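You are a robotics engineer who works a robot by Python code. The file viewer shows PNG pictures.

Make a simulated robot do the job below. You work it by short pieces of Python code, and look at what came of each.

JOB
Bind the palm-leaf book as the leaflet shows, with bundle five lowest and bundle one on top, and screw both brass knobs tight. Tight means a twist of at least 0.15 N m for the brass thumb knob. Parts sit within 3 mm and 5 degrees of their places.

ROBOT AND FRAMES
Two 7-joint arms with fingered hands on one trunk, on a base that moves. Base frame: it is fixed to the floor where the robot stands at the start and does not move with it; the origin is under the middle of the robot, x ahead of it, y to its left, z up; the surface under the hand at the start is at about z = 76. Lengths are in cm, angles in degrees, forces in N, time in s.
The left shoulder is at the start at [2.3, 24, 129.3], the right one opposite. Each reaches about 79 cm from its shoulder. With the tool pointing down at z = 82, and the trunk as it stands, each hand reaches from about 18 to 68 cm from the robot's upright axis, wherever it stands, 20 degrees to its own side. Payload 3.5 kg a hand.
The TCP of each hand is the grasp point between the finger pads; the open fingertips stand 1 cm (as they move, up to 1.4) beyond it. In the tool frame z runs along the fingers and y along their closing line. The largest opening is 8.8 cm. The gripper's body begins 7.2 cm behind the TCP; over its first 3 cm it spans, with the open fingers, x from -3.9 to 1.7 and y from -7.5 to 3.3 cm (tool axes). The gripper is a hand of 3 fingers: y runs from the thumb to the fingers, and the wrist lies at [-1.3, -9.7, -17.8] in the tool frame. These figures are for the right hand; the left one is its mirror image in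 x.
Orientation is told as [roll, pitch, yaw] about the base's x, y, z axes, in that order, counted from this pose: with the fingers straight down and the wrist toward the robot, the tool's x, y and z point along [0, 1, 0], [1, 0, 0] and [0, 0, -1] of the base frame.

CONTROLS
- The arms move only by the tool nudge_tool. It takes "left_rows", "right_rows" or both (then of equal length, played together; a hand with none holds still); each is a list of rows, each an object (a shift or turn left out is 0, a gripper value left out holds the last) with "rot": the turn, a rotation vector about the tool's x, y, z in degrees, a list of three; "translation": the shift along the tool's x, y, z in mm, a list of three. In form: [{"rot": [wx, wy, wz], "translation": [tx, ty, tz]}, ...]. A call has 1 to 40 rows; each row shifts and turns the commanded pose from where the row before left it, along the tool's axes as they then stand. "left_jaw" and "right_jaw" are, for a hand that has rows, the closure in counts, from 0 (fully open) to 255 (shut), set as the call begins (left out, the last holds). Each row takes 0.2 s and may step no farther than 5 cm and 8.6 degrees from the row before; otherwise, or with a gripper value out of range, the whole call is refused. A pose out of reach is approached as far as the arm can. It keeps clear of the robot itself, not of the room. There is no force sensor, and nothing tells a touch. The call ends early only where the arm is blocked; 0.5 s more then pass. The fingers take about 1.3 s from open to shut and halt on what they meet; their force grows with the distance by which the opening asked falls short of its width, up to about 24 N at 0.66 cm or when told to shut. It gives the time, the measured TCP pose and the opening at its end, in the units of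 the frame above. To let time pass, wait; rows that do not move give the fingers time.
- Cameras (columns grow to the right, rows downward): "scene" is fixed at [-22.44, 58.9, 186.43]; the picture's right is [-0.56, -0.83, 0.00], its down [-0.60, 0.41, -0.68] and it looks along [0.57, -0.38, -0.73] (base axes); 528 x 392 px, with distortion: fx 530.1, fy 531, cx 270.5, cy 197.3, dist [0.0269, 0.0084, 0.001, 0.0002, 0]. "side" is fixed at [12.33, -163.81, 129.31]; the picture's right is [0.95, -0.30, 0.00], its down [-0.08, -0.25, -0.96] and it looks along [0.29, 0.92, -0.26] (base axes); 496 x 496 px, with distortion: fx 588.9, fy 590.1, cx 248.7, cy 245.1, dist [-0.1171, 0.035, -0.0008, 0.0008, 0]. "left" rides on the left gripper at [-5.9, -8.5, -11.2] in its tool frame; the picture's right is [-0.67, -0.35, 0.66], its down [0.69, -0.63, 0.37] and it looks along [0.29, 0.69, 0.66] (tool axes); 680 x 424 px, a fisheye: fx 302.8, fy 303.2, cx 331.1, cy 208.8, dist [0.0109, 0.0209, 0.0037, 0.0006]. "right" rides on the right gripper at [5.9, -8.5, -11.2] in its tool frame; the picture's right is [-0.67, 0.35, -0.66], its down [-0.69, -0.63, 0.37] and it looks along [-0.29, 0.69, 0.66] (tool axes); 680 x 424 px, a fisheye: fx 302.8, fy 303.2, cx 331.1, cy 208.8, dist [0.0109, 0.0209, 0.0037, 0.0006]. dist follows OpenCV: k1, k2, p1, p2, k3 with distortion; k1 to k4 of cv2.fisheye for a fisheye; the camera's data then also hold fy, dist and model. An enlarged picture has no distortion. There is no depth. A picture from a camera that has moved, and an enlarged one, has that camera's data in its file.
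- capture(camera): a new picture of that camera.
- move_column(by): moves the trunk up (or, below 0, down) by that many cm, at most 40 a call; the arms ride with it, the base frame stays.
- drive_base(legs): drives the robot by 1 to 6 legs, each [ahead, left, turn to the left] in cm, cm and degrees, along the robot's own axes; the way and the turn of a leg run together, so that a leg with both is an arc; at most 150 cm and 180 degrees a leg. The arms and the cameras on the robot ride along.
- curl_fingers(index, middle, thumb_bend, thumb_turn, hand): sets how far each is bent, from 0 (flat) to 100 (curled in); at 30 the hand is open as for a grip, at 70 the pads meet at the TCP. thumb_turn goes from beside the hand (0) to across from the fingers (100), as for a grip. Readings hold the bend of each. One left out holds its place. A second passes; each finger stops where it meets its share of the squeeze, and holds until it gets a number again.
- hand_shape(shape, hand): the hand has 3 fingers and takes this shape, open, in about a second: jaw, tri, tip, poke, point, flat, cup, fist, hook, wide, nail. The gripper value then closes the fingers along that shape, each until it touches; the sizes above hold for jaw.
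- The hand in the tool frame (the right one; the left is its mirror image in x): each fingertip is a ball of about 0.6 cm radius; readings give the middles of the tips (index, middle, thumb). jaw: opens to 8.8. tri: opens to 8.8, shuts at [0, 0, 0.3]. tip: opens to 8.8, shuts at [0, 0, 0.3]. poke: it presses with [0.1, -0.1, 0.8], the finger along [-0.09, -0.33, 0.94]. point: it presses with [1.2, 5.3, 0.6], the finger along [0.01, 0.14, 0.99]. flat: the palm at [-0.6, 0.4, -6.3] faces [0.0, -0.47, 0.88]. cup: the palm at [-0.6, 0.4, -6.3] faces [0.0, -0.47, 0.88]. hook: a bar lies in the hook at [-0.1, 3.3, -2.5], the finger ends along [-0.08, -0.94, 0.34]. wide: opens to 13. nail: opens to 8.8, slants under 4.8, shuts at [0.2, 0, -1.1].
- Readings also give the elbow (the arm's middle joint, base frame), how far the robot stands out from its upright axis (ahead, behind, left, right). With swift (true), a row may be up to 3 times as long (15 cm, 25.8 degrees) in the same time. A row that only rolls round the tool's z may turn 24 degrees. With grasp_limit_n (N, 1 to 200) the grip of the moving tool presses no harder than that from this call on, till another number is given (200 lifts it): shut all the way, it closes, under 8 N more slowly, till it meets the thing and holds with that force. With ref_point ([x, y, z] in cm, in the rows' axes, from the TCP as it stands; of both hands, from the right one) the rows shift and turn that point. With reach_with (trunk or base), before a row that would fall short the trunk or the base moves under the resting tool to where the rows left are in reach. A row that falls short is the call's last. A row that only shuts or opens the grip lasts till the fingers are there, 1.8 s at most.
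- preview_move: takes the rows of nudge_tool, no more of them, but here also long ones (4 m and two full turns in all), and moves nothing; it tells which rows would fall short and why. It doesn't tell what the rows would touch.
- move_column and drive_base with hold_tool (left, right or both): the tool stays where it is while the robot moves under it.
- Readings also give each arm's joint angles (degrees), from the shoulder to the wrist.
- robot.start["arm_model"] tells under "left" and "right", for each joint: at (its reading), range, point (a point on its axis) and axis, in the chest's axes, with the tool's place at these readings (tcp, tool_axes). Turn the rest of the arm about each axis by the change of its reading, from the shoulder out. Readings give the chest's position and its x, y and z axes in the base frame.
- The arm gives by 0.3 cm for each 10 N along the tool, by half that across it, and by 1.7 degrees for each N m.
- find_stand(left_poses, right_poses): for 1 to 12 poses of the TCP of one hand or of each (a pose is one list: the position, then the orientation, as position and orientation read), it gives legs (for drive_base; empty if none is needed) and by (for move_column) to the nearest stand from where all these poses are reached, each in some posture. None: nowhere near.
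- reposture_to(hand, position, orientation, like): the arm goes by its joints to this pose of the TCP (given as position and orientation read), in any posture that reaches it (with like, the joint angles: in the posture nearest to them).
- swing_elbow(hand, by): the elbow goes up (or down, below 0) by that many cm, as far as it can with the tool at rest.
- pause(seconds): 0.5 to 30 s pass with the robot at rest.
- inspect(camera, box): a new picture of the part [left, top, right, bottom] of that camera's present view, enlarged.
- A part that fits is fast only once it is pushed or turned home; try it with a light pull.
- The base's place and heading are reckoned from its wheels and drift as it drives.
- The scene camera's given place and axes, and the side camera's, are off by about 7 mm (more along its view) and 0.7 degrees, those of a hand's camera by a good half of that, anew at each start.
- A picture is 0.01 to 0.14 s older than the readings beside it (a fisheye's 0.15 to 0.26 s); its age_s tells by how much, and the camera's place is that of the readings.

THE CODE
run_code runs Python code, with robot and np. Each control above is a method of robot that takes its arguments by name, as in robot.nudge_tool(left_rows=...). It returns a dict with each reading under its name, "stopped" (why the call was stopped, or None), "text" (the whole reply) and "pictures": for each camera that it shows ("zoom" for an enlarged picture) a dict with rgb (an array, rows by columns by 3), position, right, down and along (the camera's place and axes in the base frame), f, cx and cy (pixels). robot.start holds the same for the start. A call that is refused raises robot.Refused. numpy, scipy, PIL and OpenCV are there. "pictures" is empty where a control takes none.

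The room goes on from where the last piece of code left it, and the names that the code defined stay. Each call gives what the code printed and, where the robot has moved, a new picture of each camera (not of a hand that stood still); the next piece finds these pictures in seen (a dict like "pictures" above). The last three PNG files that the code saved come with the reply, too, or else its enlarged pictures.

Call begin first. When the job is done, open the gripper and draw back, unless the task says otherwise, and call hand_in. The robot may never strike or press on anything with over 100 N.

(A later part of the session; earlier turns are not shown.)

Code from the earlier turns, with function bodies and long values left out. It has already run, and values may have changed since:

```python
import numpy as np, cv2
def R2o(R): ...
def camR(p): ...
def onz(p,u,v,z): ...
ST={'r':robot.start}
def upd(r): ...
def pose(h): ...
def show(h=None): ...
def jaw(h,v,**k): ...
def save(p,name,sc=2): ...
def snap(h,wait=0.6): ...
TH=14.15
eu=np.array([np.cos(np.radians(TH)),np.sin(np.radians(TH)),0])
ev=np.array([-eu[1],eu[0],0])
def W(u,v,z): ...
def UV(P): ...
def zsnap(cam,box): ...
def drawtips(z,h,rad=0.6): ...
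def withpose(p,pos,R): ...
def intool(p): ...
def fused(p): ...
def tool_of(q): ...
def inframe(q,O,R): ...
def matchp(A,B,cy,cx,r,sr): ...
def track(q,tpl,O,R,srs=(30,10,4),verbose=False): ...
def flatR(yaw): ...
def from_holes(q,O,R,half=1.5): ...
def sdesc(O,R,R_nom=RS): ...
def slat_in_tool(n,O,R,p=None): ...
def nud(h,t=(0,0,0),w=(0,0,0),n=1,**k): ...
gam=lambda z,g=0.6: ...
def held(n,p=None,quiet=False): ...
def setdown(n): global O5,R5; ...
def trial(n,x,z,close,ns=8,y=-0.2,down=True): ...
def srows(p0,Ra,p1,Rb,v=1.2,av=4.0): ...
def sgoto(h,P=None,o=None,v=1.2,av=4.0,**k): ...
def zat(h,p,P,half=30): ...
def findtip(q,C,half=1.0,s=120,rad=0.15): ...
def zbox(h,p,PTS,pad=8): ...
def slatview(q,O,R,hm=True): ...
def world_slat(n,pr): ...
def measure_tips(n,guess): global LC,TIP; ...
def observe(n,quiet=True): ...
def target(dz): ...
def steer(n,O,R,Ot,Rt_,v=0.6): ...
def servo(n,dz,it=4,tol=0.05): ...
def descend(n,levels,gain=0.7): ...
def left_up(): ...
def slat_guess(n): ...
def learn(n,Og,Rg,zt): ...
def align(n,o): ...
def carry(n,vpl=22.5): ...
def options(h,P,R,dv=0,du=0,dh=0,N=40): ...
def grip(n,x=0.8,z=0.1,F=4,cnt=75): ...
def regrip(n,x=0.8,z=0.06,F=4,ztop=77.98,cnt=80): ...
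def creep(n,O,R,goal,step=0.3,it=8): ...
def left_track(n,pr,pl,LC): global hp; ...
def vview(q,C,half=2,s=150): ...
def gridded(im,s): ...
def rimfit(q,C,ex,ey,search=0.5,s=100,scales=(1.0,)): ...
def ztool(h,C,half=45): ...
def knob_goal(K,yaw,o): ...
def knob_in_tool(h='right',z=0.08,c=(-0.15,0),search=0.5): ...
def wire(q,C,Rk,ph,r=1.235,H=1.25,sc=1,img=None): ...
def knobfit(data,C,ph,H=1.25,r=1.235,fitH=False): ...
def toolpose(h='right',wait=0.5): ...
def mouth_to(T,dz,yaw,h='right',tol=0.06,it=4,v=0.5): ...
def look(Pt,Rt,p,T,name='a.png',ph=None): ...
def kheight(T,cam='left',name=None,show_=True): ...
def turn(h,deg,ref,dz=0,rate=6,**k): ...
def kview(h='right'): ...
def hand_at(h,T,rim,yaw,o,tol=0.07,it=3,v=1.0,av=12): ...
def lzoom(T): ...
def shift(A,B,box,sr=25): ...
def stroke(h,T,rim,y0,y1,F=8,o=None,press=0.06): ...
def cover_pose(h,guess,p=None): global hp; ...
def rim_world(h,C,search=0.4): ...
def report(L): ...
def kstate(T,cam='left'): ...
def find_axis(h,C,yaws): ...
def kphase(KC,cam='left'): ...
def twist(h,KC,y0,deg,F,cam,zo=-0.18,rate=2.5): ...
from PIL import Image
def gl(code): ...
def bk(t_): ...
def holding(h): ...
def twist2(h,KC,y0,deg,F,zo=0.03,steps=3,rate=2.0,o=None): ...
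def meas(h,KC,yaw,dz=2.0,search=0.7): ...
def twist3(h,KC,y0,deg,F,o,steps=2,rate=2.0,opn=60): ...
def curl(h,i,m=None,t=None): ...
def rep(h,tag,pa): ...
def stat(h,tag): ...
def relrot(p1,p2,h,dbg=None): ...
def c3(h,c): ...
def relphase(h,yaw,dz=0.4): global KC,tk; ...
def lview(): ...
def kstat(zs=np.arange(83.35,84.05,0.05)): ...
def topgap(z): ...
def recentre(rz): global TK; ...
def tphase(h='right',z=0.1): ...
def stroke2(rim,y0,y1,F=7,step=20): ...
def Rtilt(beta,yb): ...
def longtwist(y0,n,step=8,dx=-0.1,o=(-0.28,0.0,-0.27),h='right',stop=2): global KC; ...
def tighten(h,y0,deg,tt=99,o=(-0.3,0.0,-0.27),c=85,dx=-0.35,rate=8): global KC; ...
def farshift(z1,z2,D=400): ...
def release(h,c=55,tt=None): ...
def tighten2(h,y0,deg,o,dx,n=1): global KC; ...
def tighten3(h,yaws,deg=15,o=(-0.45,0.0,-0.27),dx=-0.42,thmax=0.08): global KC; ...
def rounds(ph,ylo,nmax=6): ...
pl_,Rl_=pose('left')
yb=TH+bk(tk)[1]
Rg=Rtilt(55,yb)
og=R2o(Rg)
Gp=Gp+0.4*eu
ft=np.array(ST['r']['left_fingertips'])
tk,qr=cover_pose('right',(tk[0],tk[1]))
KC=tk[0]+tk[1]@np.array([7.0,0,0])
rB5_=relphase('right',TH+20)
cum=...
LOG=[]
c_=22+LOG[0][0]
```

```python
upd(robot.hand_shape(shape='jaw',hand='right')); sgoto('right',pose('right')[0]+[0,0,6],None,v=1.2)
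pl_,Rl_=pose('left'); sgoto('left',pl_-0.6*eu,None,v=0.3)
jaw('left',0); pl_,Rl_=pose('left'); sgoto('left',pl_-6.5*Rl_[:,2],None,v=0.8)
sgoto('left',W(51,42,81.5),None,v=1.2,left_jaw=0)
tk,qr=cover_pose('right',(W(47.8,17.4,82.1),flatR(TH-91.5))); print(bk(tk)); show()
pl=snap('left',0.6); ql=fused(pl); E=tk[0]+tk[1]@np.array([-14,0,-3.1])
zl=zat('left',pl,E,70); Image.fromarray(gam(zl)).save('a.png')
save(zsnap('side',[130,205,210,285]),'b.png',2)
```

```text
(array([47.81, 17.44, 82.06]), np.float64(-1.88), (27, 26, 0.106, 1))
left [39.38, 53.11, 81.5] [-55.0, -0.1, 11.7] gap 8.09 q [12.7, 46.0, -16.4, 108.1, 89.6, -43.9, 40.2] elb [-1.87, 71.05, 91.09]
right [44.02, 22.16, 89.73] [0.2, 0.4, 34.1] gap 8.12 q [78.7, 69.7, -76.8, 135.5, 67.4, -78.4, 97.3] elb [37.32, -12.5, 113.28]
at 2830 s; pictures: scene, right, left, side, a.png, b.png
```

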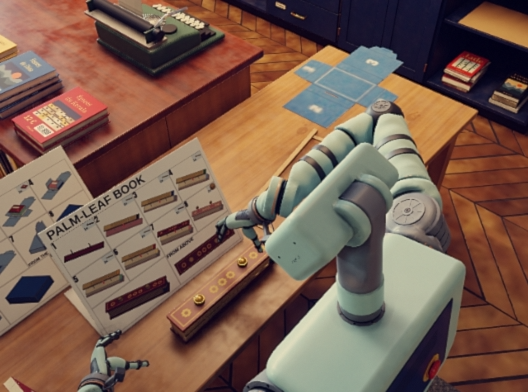

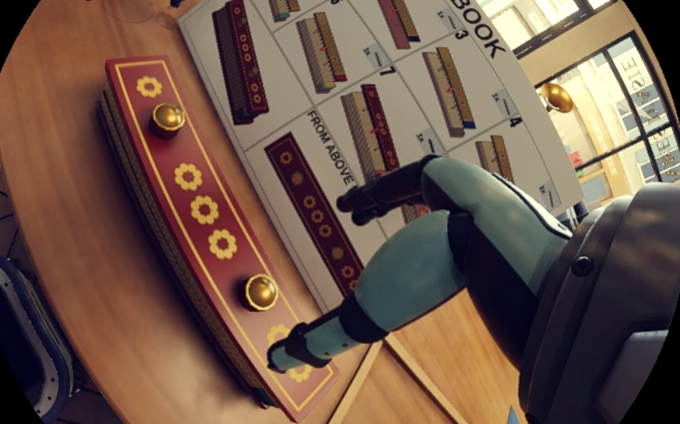

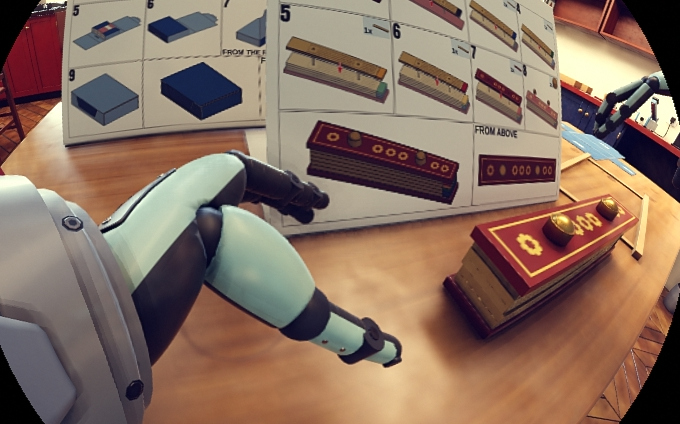

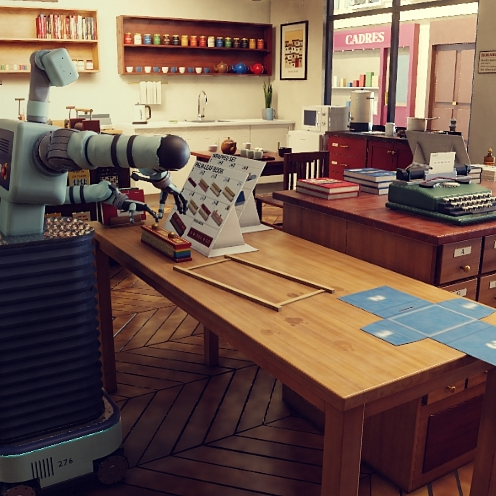

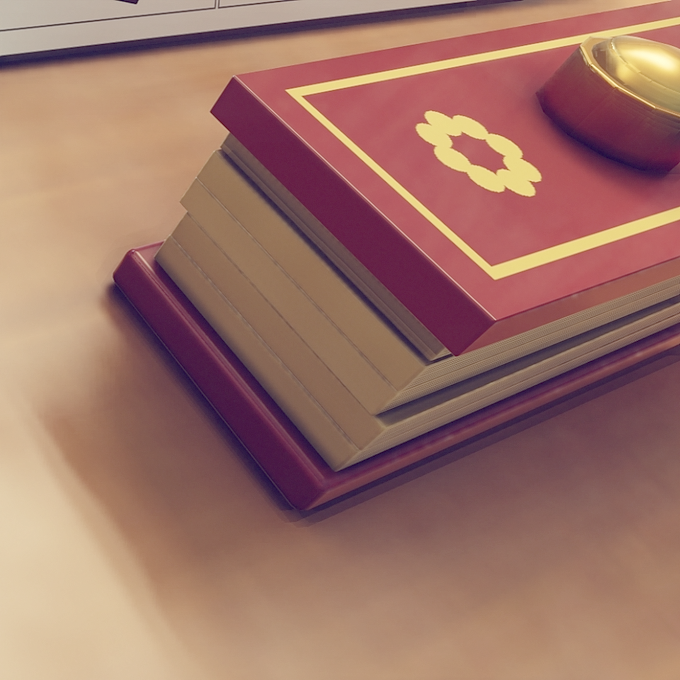

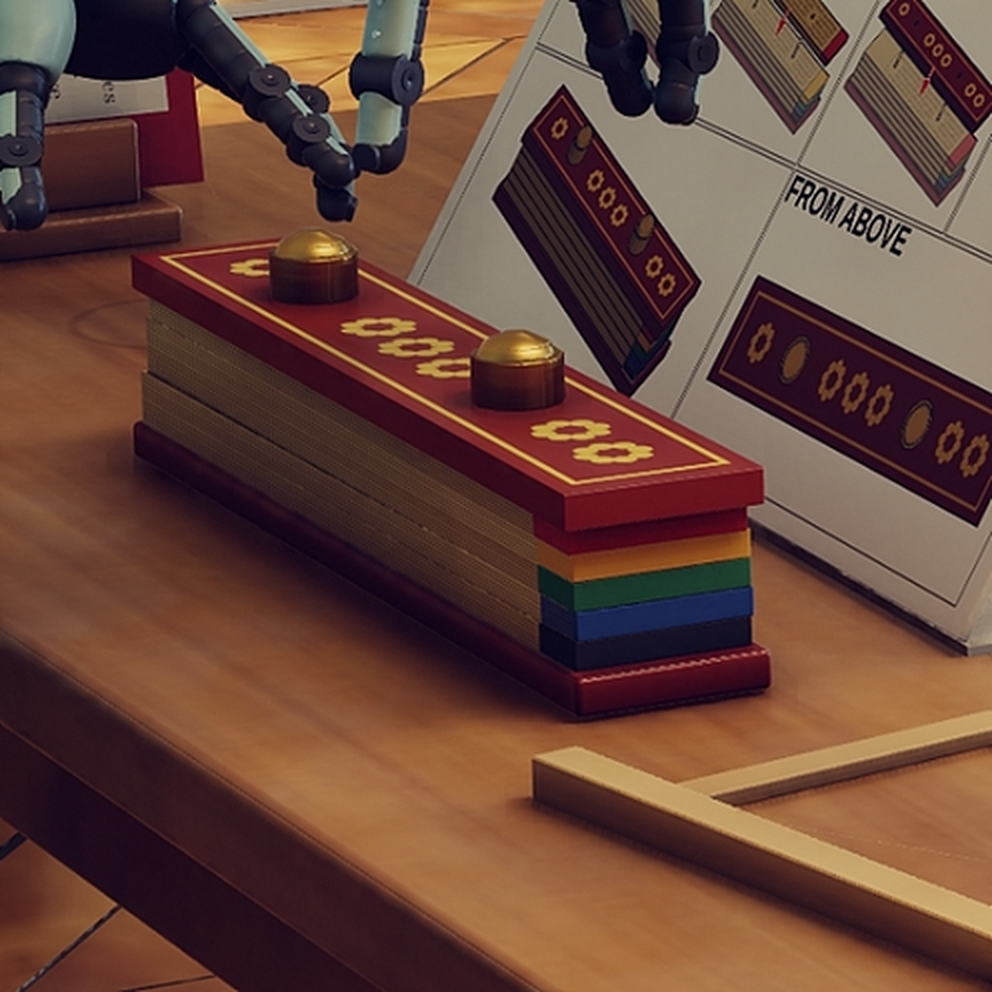

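```python
zq=withpose(zl,ql['position'],camR(ql)); dz_=0.06
pts={'board bottom':((303,509),(113,282),76.0),'b5 bottom':((337,472),(154,259),77.0),'b4 top':((388,426),(188,213),78.6),'b3 bottom':((376,415),(181,203),78.6),'b2 top':((427,366),(218,150),80.2),'b1 bottom':((429,362),(221,148),80.2),'cover bottom':((456,355),(210,112),81.0),'cover top':((496,320),(235,76),82.0)}
for k_,(a_,b_,z_) in pts.items():
    A_=tk[1].T@(onz(zq,*a_,z_+dz_)-tk[0]); B_=tk[1].T@(onz(zq,*b_,z_+dz_)-tk[0]); print('%-13s'%k_,'mid x %.2f y %.2f'%((A_[0]+B_[0])/2,(A_[1]+B_[1])/2),'width %.2f'%np.linalg.norm(A_-B_))
zs_=zsnap('side',[172,240,202,270]); Image.fromarray(gam(zs_)).resize((992,992),Image.LANCZOS).save('a.png')
```

```text
board bottom  mid x -14.30 y -0.17 width 5.37
b5 bottom     mid x -13.93 y -0.22 width 4.99
b4 top        mid x -13.92 y -0.23 width 4.95
b3 bottom     mid x -13.92 y 0.02 width 4.98
b2 top        mid x -13.94 y 0.03 width 5.00
b1 bottom     mid x -13.83 y 0.07 width 4.98
cover bottom  mid x -14.30 y 0.10 width 5.58
cover top     mid x -14.34 y 0.07 width 5.57
at 2832 s; pictures: a.png
```

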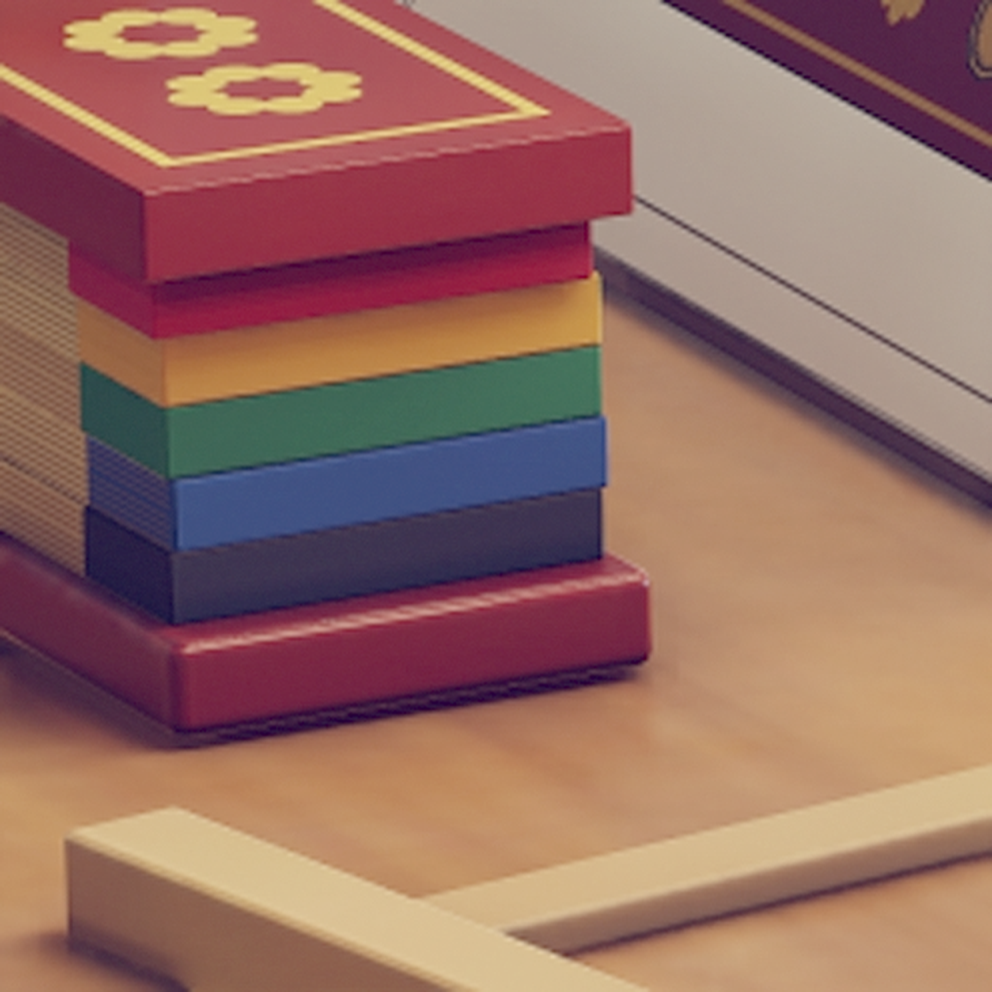

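```python
sgoto('left',W(46,38,91),None,v=1.5)
sgoto('left',W(42,40,98),TH-25,v=2,av=6)
sgoto('right',W(42,2,99),TH+35,v=2)
upd(robot.pause(seconds=3)); show()
tk,qr=cover_pose('right',(tk[0],tk[1])); print(bk(tk))
for nme_,x_ in (('A',-7),('B',7)):
    C_=tk[0]+tk[1]@np.array([x_,0,0]); C_[2]=83.44; z_,X_,ph_,sc_,v_=rim_world('right',C_,0.5); print(nme_,np.round(tk[1].T@(X_-tk[0]),2),'phase rel. to book %.1f'%((ph_+bk(tk)[1])%30),'%.1f'%sc_)
save(zsnap('side',[60,150,200,290]),'a.png',2)
save(zsnap('side',[142,218,184,260]),'b.png',2)
Image.fromarray(robot.capture(camera='scene')['pictures']['scene']['rgb']).resize((1056,784),Image.LANCZOS).save('c.png')
```

```text
Traceback (most recent call last):
  File "code196", line 2, in <module>
    sgoto('left',W(42,40,98),TH-25,v=2,av=6)
    ~~~~~^^^^^^^^^^^^^^^^^^^^^^^^^^^^^^^^^^^
  File "code36", line 13, in sgoto
    if not t.startswith('every'): raise RuntimeError(t)
                                  ^^^^^^^^^^^^^^^^^^^^^
RuntimeError: left hand would fall short: row 12, 13, 15 (row 12: joint 4 at its end (1 is at the shoulder); short by 0.6 cm and 4.0 degrees; another posture of the arm reaches the last pose; with reach_with the robot looks for a place from which the rows are in reach)
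left fingertips at the last pose, as now bent (base frame): [[35.6, 47.6, 97.7], [36.0, 48.9, 97.7], [26.0, 49.9, 97.9]]
at 2837 s; pictures: scene, left, side
```

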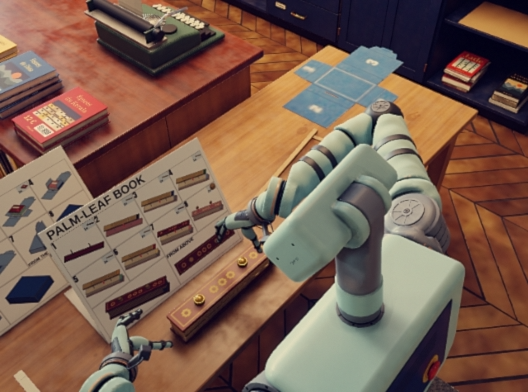

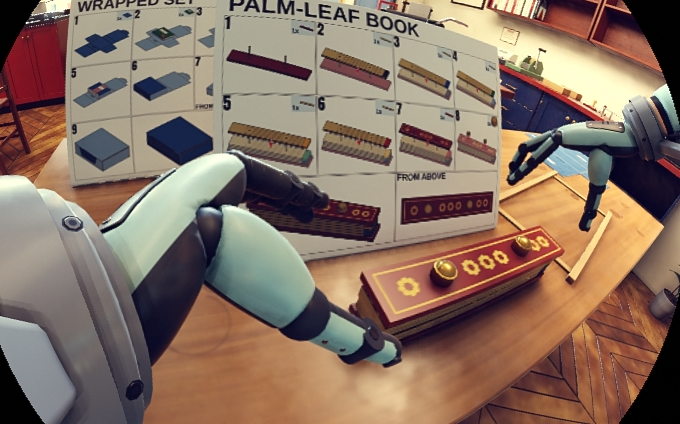

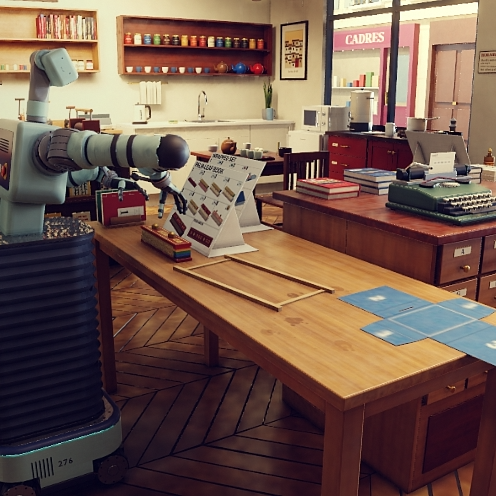

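```python
tk,qr=cover_pose('right',(tk[0],tk[1])); print(bk(tk))
for nme_,x_ in (('A',-7),('B',7)):
    C_=tk[0]+tk[1]@np.array([x_,0,0]); C_[2]=83.44; z_,X_,ph_,sc_,v_=rim_world('right',C_,0.5); print(nme_,np.round(tk[1].T@(X_-tk[0]),2),'phase rel. to book %.1f'%((ph_+bk(tk)[1])%30),'%.1f'%sc_)
r=upd(robot.move_column(by=14)); print(r['stopped'])
upd(robot.pause(seconds=3)); show()
save(zsnap('side',[60,150,200,290]),'a.png',2)
save(zsnap('side',[142,218,184,260]),'b.png',2)
Image.fromarray(robot.capture(camera='scene')['pictures']['scene']['rgb']).resize((1056,784),Image.LANCZOS).save('c.png')
```

```text
(array([47.79, 17.46, 82.09]), np.float64(-1.91), (28, 27, 0.106, 2))
A [-7.04 -0.1   1.35] phase rel. to book 0.1 2.6
B [6.92 0.08 1.35] phase rel. to book 18.1 2.9
None
left [35.25, 48.35, 105.05] [-54.8, -0.2, 11.8] gap 8.09 q [19.1, 62.0, -30.8, 123.5, 72.5, -36.9, 74.6] elb [-2.61, 75.35, 113.32]
right [43.95, 22.32, 103.75] [0.0, 0.2, 34.1] gap 8.12 q [63.5, 62.5, -67.2, 126.2, 69.0, -80.0, 87.2] elb [33.8, -12.78, 124.41]
at 2853 s; pictures: scene, right, left, side, a.png, b.png, c.png
```

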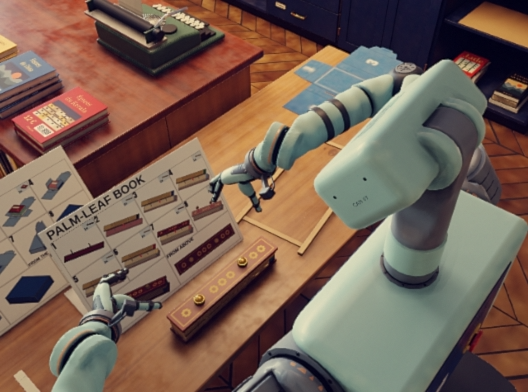

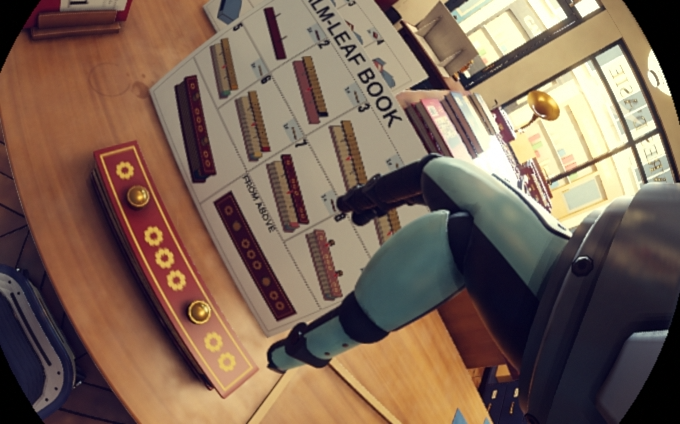

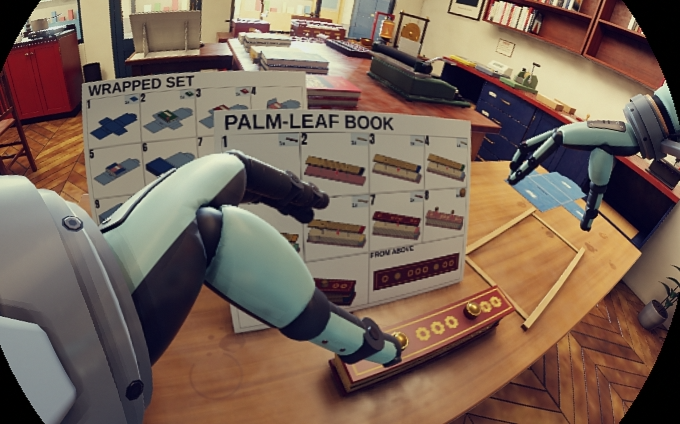

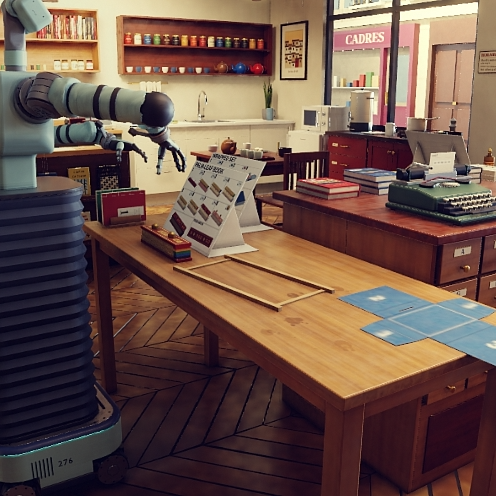

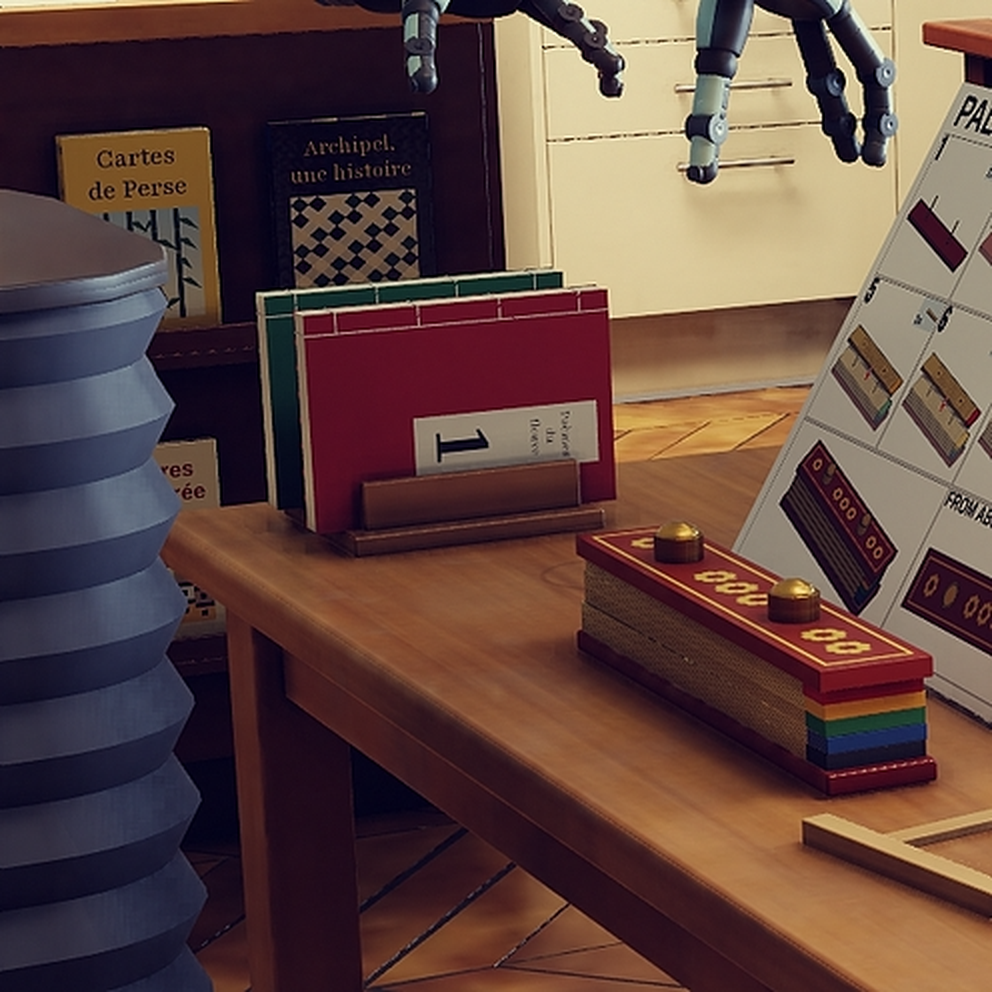

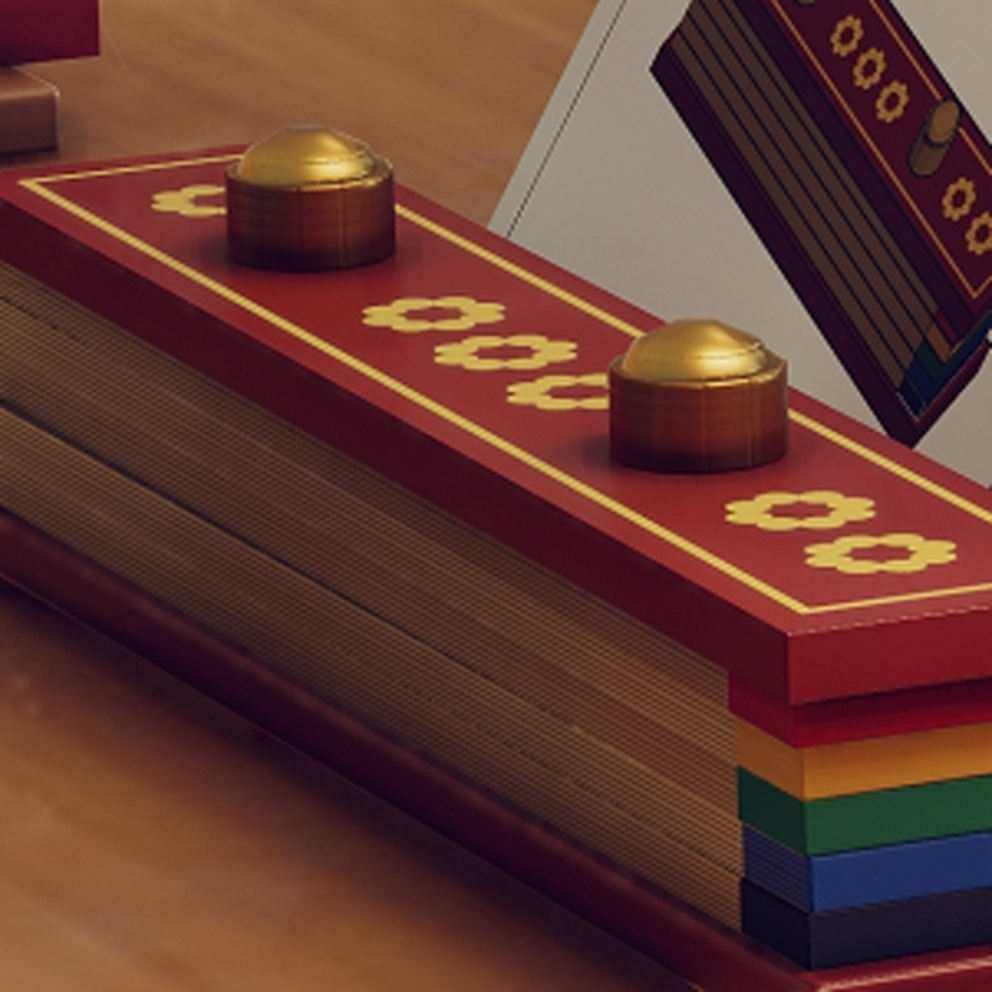

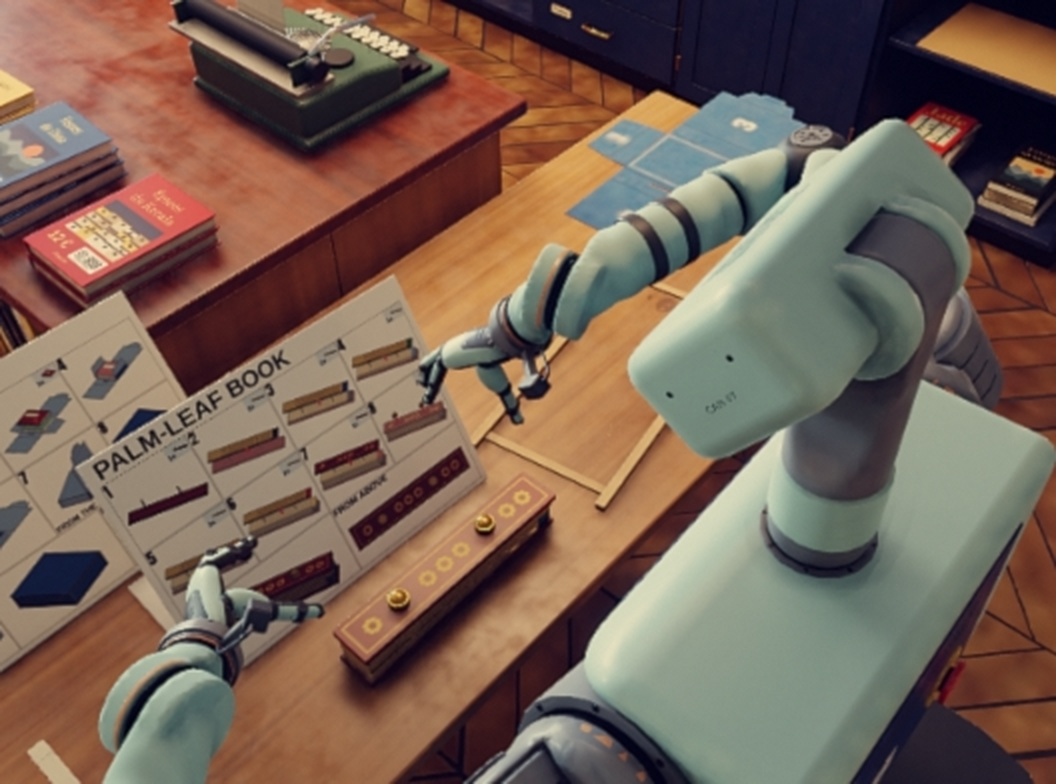

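```python
from PIL import Image
for c in ["scene","side"]:
    r = robot.capture(camera=c)
    Image.fromarray(np.asarray(r["pictures"][c]["rgb"]).astype(np.uint8)).save(f"/tmp/last_{c}.png")
print(r["text"][:1500])
```

```text
taken
at 2855 s; pictures: last_scene.png, last_side.png
```

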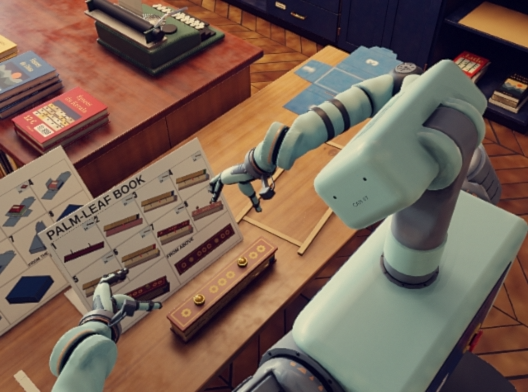

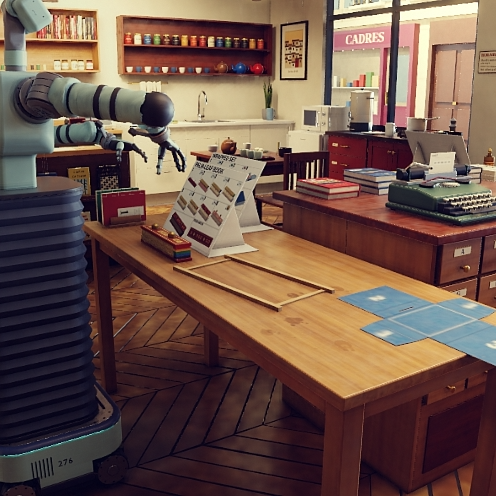

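Request:
hand_in()

```text
Handed in.
```

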